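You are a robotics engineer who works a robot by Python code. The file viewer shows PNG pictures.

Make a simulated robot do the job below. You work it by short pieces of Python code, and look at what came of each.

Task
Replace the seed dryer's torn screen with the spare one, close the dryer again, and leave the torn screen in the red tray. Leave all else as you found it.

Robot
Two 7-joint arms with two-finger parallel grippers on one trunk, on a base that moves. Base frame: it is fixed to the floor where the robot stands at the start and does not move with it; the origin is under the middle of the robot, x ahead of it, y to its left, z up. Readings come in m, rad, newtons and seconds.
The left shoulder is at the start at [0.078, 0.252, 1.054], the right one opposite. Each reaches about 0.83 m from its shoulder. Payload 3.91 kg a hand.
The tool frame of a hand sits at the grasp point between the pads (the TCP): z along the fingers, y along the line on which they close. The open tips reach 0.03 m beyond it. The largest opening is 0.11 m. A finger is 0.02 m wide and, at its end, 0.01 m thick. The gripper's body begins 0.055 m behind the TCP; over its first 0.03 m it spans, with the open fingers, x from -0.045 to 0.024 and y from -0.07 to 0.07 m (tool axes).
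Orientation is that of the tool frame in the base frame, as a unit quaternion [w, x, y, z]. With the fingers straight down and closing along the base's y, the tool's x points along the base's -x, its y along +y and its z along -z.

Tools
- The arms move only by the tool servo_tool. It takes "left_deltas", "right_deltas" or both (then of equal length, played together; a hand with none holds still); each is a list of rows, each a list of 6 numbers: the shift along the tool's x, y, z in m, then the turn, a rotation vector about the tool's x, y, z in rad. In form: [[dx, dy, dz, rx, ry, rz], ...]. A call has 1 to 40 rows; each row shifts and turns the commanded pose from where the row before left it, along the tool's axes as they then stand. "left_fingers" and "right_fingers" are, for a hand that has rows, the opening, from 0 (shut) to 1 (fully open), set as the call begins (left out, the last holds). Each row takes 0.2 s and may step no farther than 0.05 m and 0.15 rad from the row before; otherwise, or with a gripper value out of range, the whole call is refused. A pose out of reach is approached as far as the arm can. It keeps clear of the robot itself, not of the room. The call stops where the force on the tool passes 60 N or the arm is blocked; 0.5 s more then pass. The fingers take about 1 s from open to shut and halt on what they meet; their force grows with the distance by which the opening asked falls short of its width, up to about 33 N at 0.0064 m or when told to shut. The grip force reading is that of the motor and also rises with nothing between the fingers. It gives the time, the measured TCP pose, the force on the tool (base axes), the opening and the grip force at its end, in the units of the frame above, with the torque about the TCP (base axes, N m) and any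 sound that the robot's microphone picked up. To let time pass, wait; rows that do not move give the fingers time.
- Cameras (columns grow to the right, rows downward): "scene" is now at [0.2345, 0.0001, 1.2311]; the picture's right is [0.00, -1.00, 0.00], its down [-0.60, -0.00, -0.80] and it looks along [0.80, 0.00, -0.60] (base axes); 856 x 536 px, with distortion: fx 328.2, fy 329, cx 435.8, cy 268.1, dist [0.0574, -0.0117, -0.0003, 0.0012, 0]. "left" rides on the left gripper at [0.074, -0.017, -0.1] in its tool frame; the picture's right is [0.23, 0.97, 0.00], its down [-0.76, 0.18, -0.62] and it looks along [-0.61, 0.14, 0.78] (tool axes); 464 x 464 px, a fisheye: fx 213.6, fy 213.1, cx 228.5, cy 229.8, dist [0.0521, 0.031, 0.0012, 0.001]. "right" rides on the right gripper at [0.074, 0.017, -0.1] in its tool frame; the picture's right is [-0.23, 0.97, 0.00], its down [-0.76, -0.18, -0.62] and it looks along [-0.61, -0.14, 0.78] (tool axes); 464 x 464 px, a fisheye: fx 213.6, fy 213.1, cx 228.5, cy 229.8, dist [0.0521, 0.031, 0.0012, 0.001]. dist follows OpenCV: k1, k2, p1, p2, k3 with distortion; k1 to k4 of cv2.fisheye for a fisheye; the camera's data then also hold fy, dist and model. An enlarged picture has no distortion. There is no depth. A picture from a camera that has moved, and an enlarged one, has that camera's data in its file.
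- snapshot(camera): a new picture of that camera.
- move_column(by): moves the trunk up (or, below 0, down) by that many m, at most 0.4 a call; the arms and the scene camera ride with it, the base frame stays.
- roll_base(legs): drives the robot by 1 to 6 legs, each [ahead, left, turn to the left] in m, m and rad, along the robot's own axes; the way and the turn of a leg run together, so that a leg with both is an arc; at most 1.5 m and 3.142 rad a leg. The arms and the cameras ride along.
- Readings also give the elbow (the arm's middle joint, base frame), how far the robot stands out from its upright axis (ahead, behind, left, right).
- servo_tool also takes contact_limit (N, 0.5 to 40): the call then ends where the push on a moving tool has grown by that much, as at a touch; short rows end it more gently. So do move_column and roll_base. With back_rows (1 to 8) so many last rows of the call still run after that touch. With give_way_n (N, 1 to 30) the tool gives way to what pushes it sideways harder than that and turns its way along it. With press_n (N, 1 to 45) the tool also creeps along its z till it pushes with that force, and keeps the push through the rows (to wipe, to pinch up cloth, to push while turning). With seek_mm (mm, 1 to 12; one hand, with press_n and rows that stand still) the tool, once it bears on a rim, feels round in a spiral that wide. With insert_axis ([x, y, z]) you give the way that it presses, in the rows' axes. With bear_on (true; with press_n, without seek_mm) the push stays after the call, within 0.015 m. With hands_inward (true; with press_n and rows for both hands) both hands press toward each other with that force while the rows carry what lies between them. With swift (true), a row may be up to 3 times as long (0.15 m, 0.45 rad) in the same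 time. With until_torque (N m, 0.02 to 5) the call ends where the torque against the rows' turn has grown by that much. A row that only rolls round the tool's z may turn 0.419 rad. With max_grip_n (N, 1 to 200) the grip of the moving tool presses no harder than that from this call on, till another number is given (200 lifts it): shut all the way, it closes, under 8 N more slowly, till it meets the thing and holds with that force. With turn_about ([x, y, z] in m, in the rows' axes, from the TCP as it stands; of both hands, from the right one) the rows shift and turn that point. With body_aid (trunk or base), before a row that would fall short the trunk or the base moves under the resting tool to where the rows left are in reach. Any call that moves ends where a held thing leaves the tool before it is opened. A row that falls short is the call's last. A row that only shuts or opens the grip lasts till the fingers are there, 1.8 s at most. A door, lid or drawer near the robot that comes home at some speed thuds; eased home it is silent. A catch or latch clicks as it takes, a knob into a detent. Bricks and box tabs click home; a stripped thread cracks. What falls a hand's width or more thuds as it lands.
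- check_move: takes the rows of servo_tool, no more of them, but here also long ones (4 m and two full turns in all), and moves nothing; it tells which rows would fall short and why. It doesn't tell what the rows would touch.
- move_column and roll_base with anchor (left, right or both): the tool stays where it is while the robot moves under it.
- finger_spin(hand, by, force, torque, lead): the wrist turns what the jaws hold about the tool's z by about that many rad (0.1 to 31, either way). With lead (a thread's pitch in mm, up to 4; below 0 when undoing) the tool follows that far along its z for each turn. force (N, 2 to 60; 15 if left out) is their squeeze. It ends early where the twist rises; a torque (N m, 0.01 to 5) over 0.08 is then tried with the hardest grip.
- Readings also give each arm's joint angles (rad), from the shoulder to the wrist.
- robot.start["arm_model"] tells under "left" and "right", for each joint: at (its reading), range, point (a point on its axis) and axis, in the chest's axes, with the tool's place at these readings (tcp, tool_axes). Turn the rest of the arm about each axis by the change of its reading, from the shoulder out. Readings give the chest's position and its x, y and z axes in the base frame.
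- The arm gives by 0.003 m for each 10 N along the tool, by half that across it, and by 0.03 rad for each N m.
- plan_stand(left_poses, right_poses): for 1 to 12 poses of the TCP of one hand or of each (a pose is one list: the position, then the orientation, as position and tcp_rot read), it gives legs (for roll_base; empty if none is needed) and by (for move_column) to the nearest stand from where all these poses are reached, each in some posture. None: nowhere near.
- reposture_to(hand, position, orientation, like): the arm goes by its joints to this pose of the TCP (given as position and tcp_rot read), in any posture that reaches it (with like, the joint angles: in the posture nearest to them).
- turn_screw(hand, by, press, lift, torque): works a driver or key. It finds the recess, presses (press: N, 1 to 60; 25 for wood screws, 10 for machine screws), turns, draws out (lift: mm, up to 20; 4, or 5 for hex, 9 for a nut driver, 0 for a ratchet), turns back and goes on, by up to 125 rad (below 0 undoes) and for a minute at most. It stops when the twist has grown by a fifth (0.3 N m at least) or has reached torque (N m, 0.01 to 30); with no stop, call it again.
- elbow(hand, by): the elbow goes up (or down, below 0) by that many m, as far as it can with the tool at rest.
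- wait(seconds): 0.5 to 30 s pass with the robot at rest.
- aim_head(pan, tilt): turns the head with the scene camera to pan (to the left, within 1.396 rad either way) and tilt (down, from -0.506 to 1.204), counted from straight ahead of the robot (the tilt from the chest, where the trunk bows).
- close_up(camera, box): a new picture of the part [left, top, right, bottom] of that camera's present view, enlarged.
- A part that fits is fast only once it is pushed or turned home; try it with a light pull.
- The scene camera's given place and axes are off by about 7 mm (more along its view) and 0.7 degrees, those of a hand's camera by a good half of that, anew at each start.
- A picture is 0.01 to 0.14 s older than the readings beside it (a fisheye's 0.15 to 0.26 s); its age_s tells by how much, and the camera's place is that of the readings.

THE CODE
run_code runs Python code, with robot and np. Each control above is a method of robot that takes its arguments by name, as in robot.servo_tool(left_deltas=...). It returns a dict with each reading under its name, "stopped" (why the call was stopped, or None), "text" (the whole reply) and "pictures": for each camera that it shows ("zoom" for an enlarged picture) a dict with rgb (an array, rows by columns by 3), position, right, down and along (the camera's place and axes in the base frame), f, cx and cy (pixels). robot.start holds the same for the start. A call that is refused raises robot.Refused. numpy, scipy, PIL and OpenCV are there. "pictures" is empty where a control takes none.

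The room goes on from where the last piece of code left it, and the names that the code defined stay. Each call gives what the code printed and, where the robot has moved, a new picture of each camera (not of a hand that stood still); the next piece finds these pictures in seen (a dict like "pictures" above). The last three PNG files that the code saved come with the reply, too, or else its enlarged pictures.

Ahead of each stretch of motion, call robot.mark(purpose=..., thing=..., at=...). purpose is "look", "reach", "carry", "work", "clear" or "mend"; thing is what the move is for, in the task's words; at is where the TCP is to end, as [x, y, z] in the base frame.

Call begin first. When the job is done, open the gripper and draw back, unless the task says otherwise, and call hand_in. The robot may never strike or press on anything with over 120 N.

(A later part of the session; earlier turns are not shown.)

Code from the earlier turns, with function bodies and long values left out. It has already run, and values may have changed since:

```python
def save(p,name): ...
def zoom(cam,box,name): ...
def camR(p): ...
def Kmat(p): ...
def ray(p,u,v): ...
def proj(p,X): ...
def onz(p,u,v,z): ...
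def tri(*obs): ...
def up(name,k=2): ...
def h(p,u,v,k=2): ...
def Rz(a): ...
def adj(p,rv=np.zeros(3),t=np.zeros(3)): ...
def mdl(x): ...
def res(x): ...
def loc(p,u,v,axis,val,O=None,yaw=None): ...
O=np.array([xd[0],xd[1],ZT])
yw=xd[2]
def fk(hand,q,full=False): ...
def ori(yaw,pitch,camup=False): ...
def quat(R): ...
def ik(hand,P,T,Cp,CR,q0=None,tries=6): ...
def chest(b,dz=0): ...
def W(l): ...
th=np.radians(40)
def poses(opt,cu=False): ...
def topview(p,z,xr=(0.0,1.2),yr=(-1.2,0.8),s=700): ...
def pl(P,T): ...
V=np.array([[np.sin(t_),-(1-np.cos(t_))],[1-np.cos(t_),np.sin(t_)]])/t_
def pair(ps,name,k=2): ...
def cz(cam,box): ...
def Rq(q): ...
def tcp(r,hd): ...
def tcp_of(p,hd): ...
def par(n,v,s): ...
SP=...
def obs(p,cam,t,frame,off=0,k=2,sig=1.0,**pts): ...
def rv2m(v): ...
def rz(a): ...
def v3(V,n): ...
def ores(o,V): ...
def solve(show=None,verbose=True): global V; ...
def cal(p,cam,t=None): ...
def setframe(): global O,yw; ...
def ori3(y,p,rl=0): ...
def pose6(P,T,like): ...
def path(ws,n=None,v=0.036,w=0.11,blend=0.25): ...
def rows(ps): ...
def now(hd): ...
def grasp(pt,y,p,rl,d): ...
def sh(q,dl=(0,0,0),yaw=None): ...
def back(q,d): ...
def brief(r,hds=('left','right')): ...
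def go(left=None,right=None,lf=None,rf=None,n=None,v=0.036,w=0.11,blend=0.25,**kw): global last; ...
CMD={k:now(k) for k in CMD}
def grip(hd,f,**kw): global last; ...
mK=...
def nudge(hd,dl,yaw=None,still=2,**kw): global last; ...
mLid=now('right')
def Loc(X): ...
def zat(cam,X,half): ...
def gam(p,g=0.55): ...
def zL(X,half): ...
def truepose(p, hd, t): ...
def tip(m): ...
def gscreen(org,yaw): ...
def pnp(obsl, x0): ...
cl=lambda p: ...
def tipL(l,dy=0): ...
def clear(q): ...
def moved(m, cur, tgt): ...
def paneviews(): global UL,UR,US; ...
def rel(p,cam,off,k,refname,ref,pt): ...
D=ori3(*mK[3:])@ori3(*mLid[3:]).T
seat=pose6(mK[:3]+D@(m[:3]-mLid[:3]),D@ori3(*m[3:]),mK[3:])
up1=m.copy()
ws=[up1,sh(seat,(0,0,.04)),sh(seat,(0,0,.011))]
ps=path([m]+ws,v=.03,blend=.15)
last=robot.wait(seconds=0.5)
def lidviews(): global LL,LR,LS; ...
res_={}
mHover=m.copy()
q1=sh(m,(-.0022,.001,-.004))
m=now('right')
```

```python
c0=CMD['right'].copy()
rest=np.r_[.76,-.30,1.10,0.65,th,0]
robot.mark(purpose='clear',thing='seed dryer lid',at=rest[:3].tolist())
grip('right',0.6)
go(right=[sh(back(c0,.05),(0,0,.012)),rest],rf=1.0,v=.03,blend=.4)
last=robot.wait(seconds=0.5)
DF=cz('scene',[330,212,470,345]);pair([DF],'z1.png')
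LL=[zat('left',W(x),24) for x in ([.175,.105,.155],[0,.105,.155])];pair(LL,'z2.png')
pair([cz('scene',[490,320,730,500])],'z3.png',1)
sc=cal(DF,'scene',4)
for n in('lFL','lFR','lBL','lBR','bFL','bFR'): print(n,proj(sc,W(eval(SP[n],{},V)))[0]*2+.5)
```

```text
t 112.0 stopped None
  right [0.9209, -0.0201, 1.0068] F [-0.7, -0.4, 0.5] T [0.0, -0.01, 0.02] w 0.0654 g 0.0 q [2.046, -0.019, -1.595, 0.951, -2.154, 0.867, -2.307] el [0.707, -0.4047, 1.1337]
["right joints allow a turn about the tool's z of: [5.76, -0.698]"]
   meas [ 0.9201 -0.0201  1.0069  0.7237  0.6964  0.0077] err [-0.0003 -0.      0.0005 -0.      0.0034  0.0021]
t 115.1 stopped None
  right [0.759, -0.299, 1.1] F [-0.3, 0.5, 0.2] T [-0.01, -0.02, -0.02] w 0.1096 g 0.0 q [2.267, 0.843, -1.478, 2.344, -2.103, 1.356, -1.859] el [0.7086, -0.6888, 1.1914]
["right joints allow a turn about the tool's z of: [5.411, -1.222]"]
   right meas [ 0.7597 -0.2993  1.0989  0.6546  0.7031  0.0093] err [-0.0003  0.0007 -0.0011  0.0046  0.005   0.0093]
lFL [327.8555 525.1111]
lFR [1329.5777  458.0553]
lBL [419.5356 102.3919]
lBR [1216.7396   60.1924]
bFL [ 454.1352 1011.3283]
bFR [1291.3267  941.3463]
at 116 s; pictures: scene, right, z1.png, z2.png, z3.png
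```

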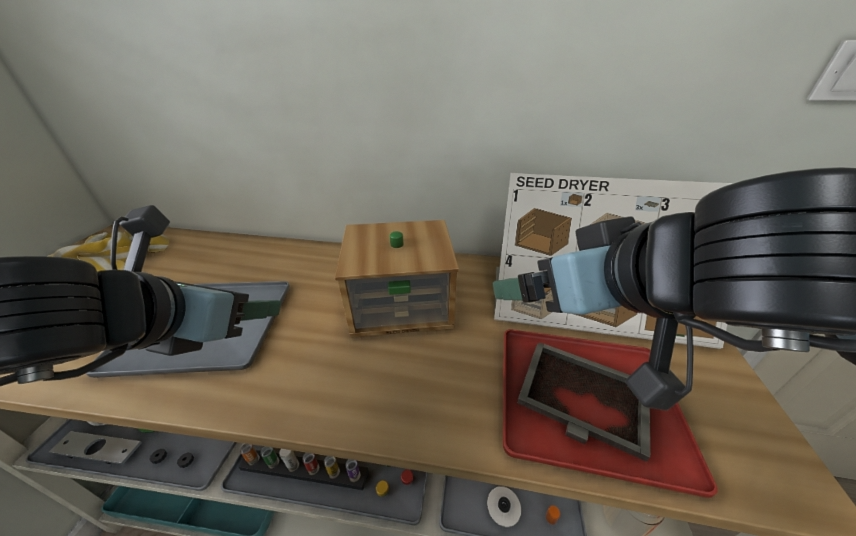

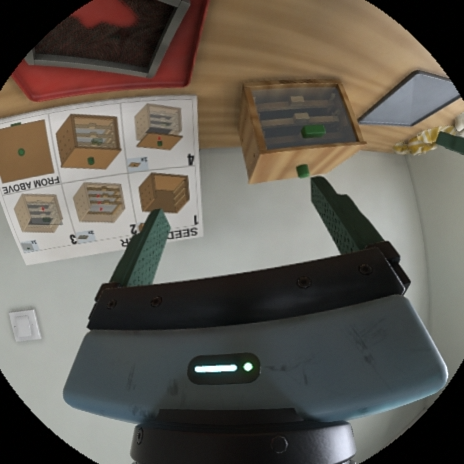

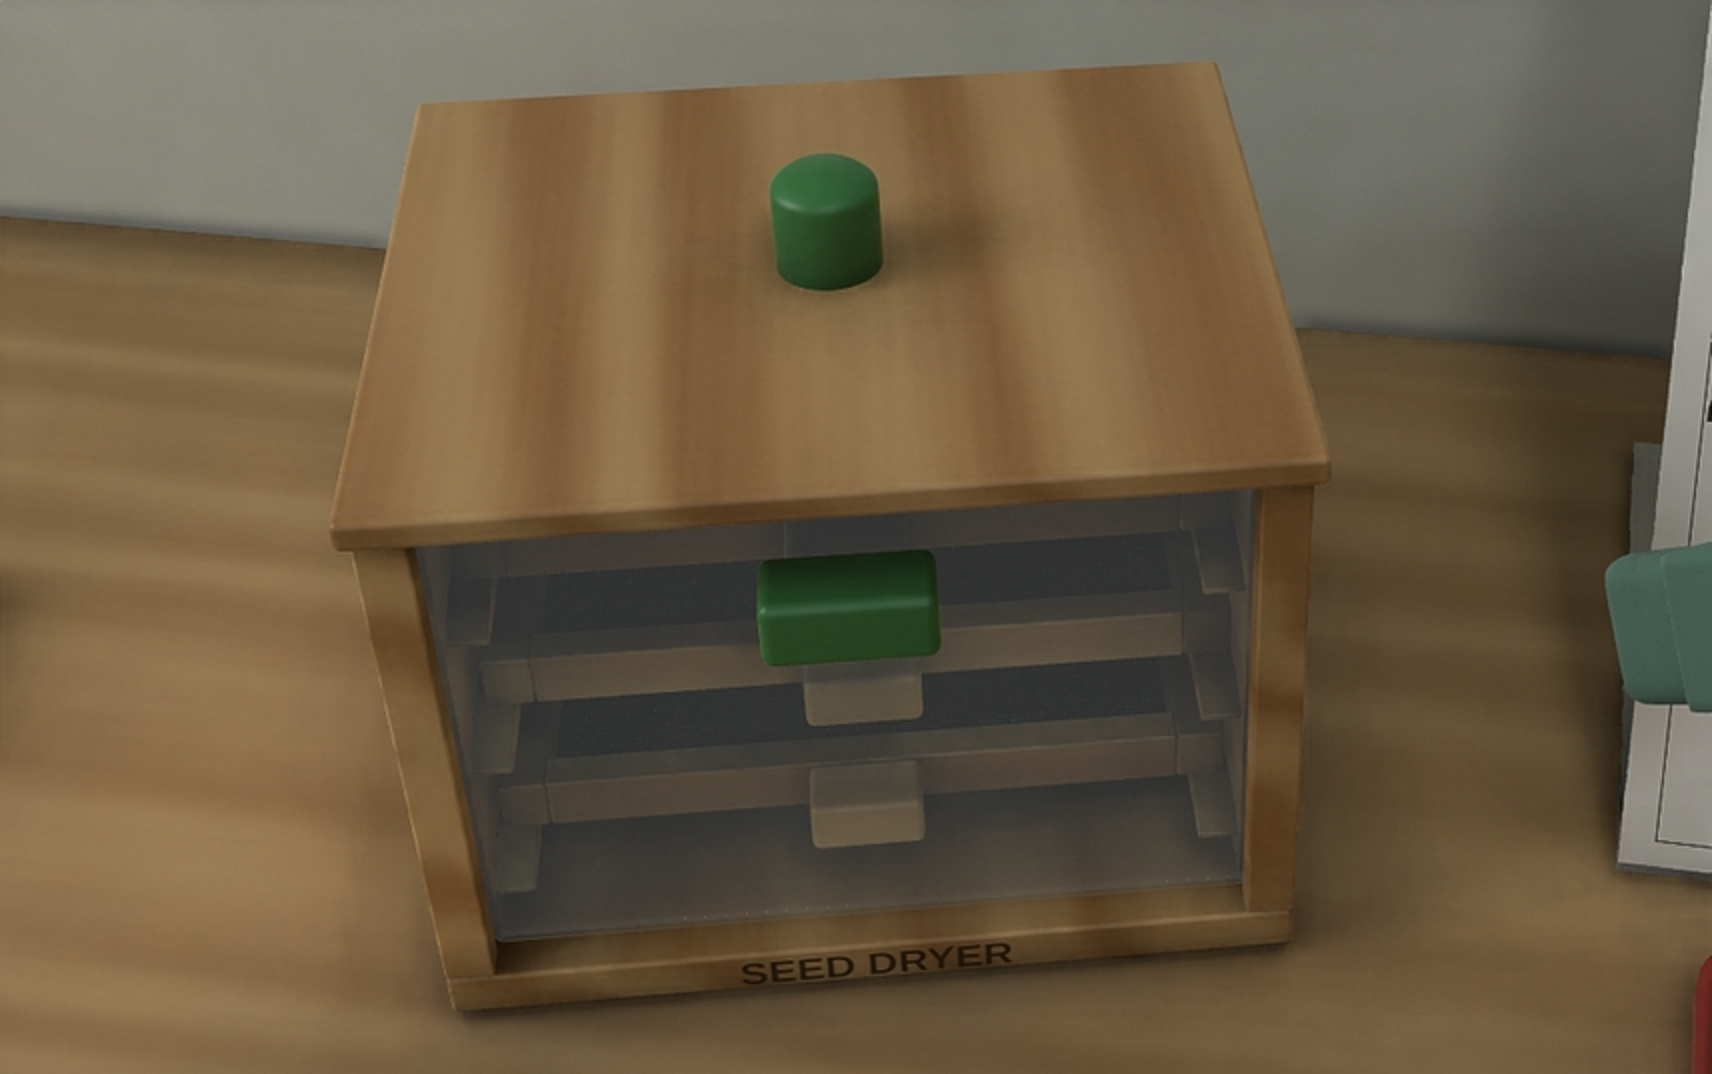

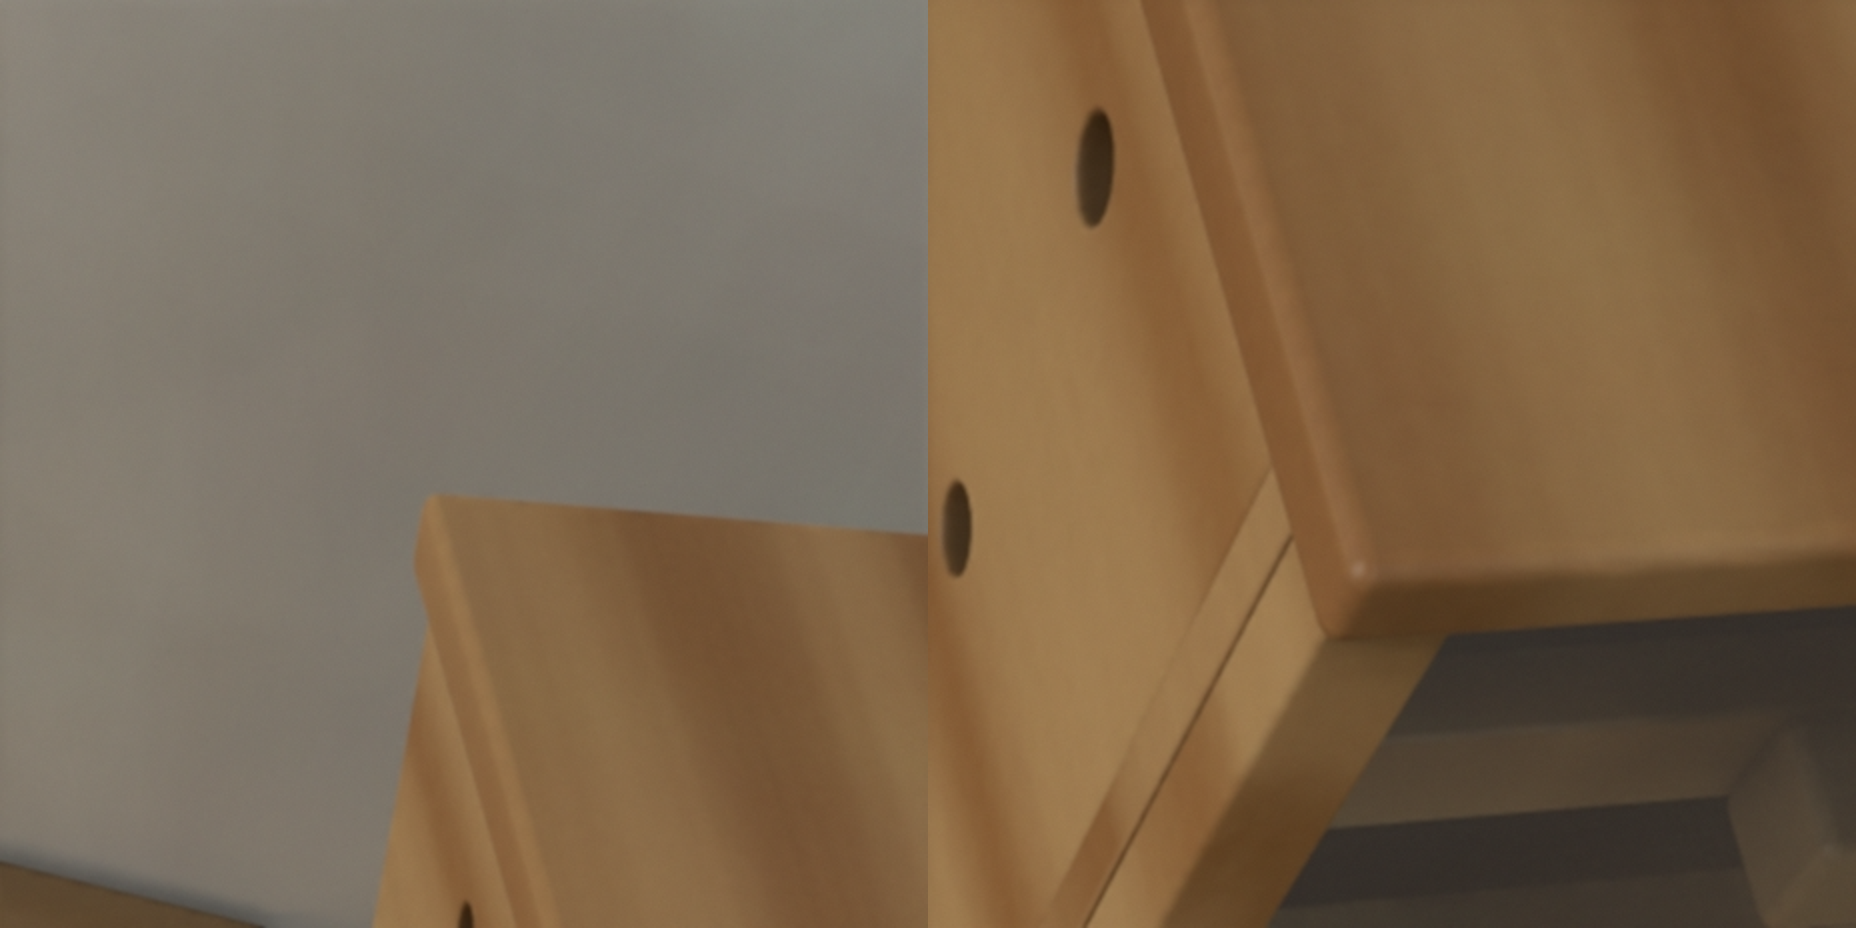

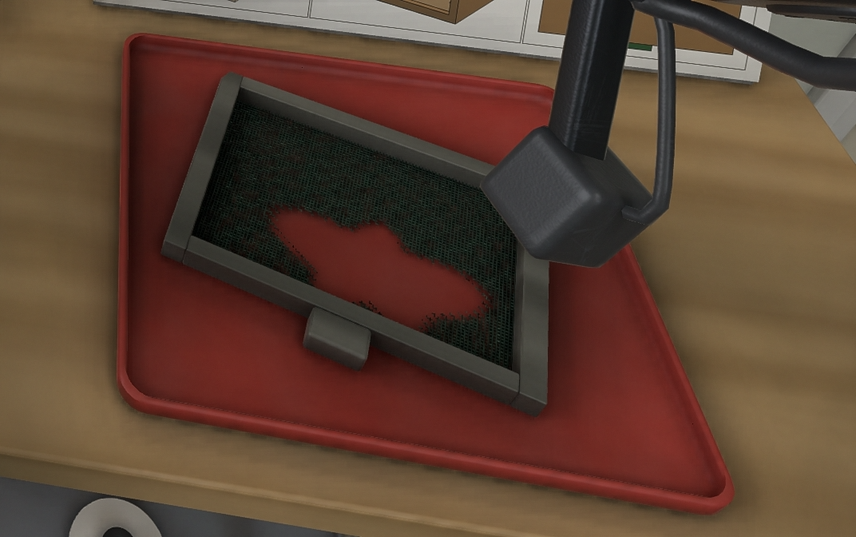

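Request:
hand_in()

```text
Handed in.
```

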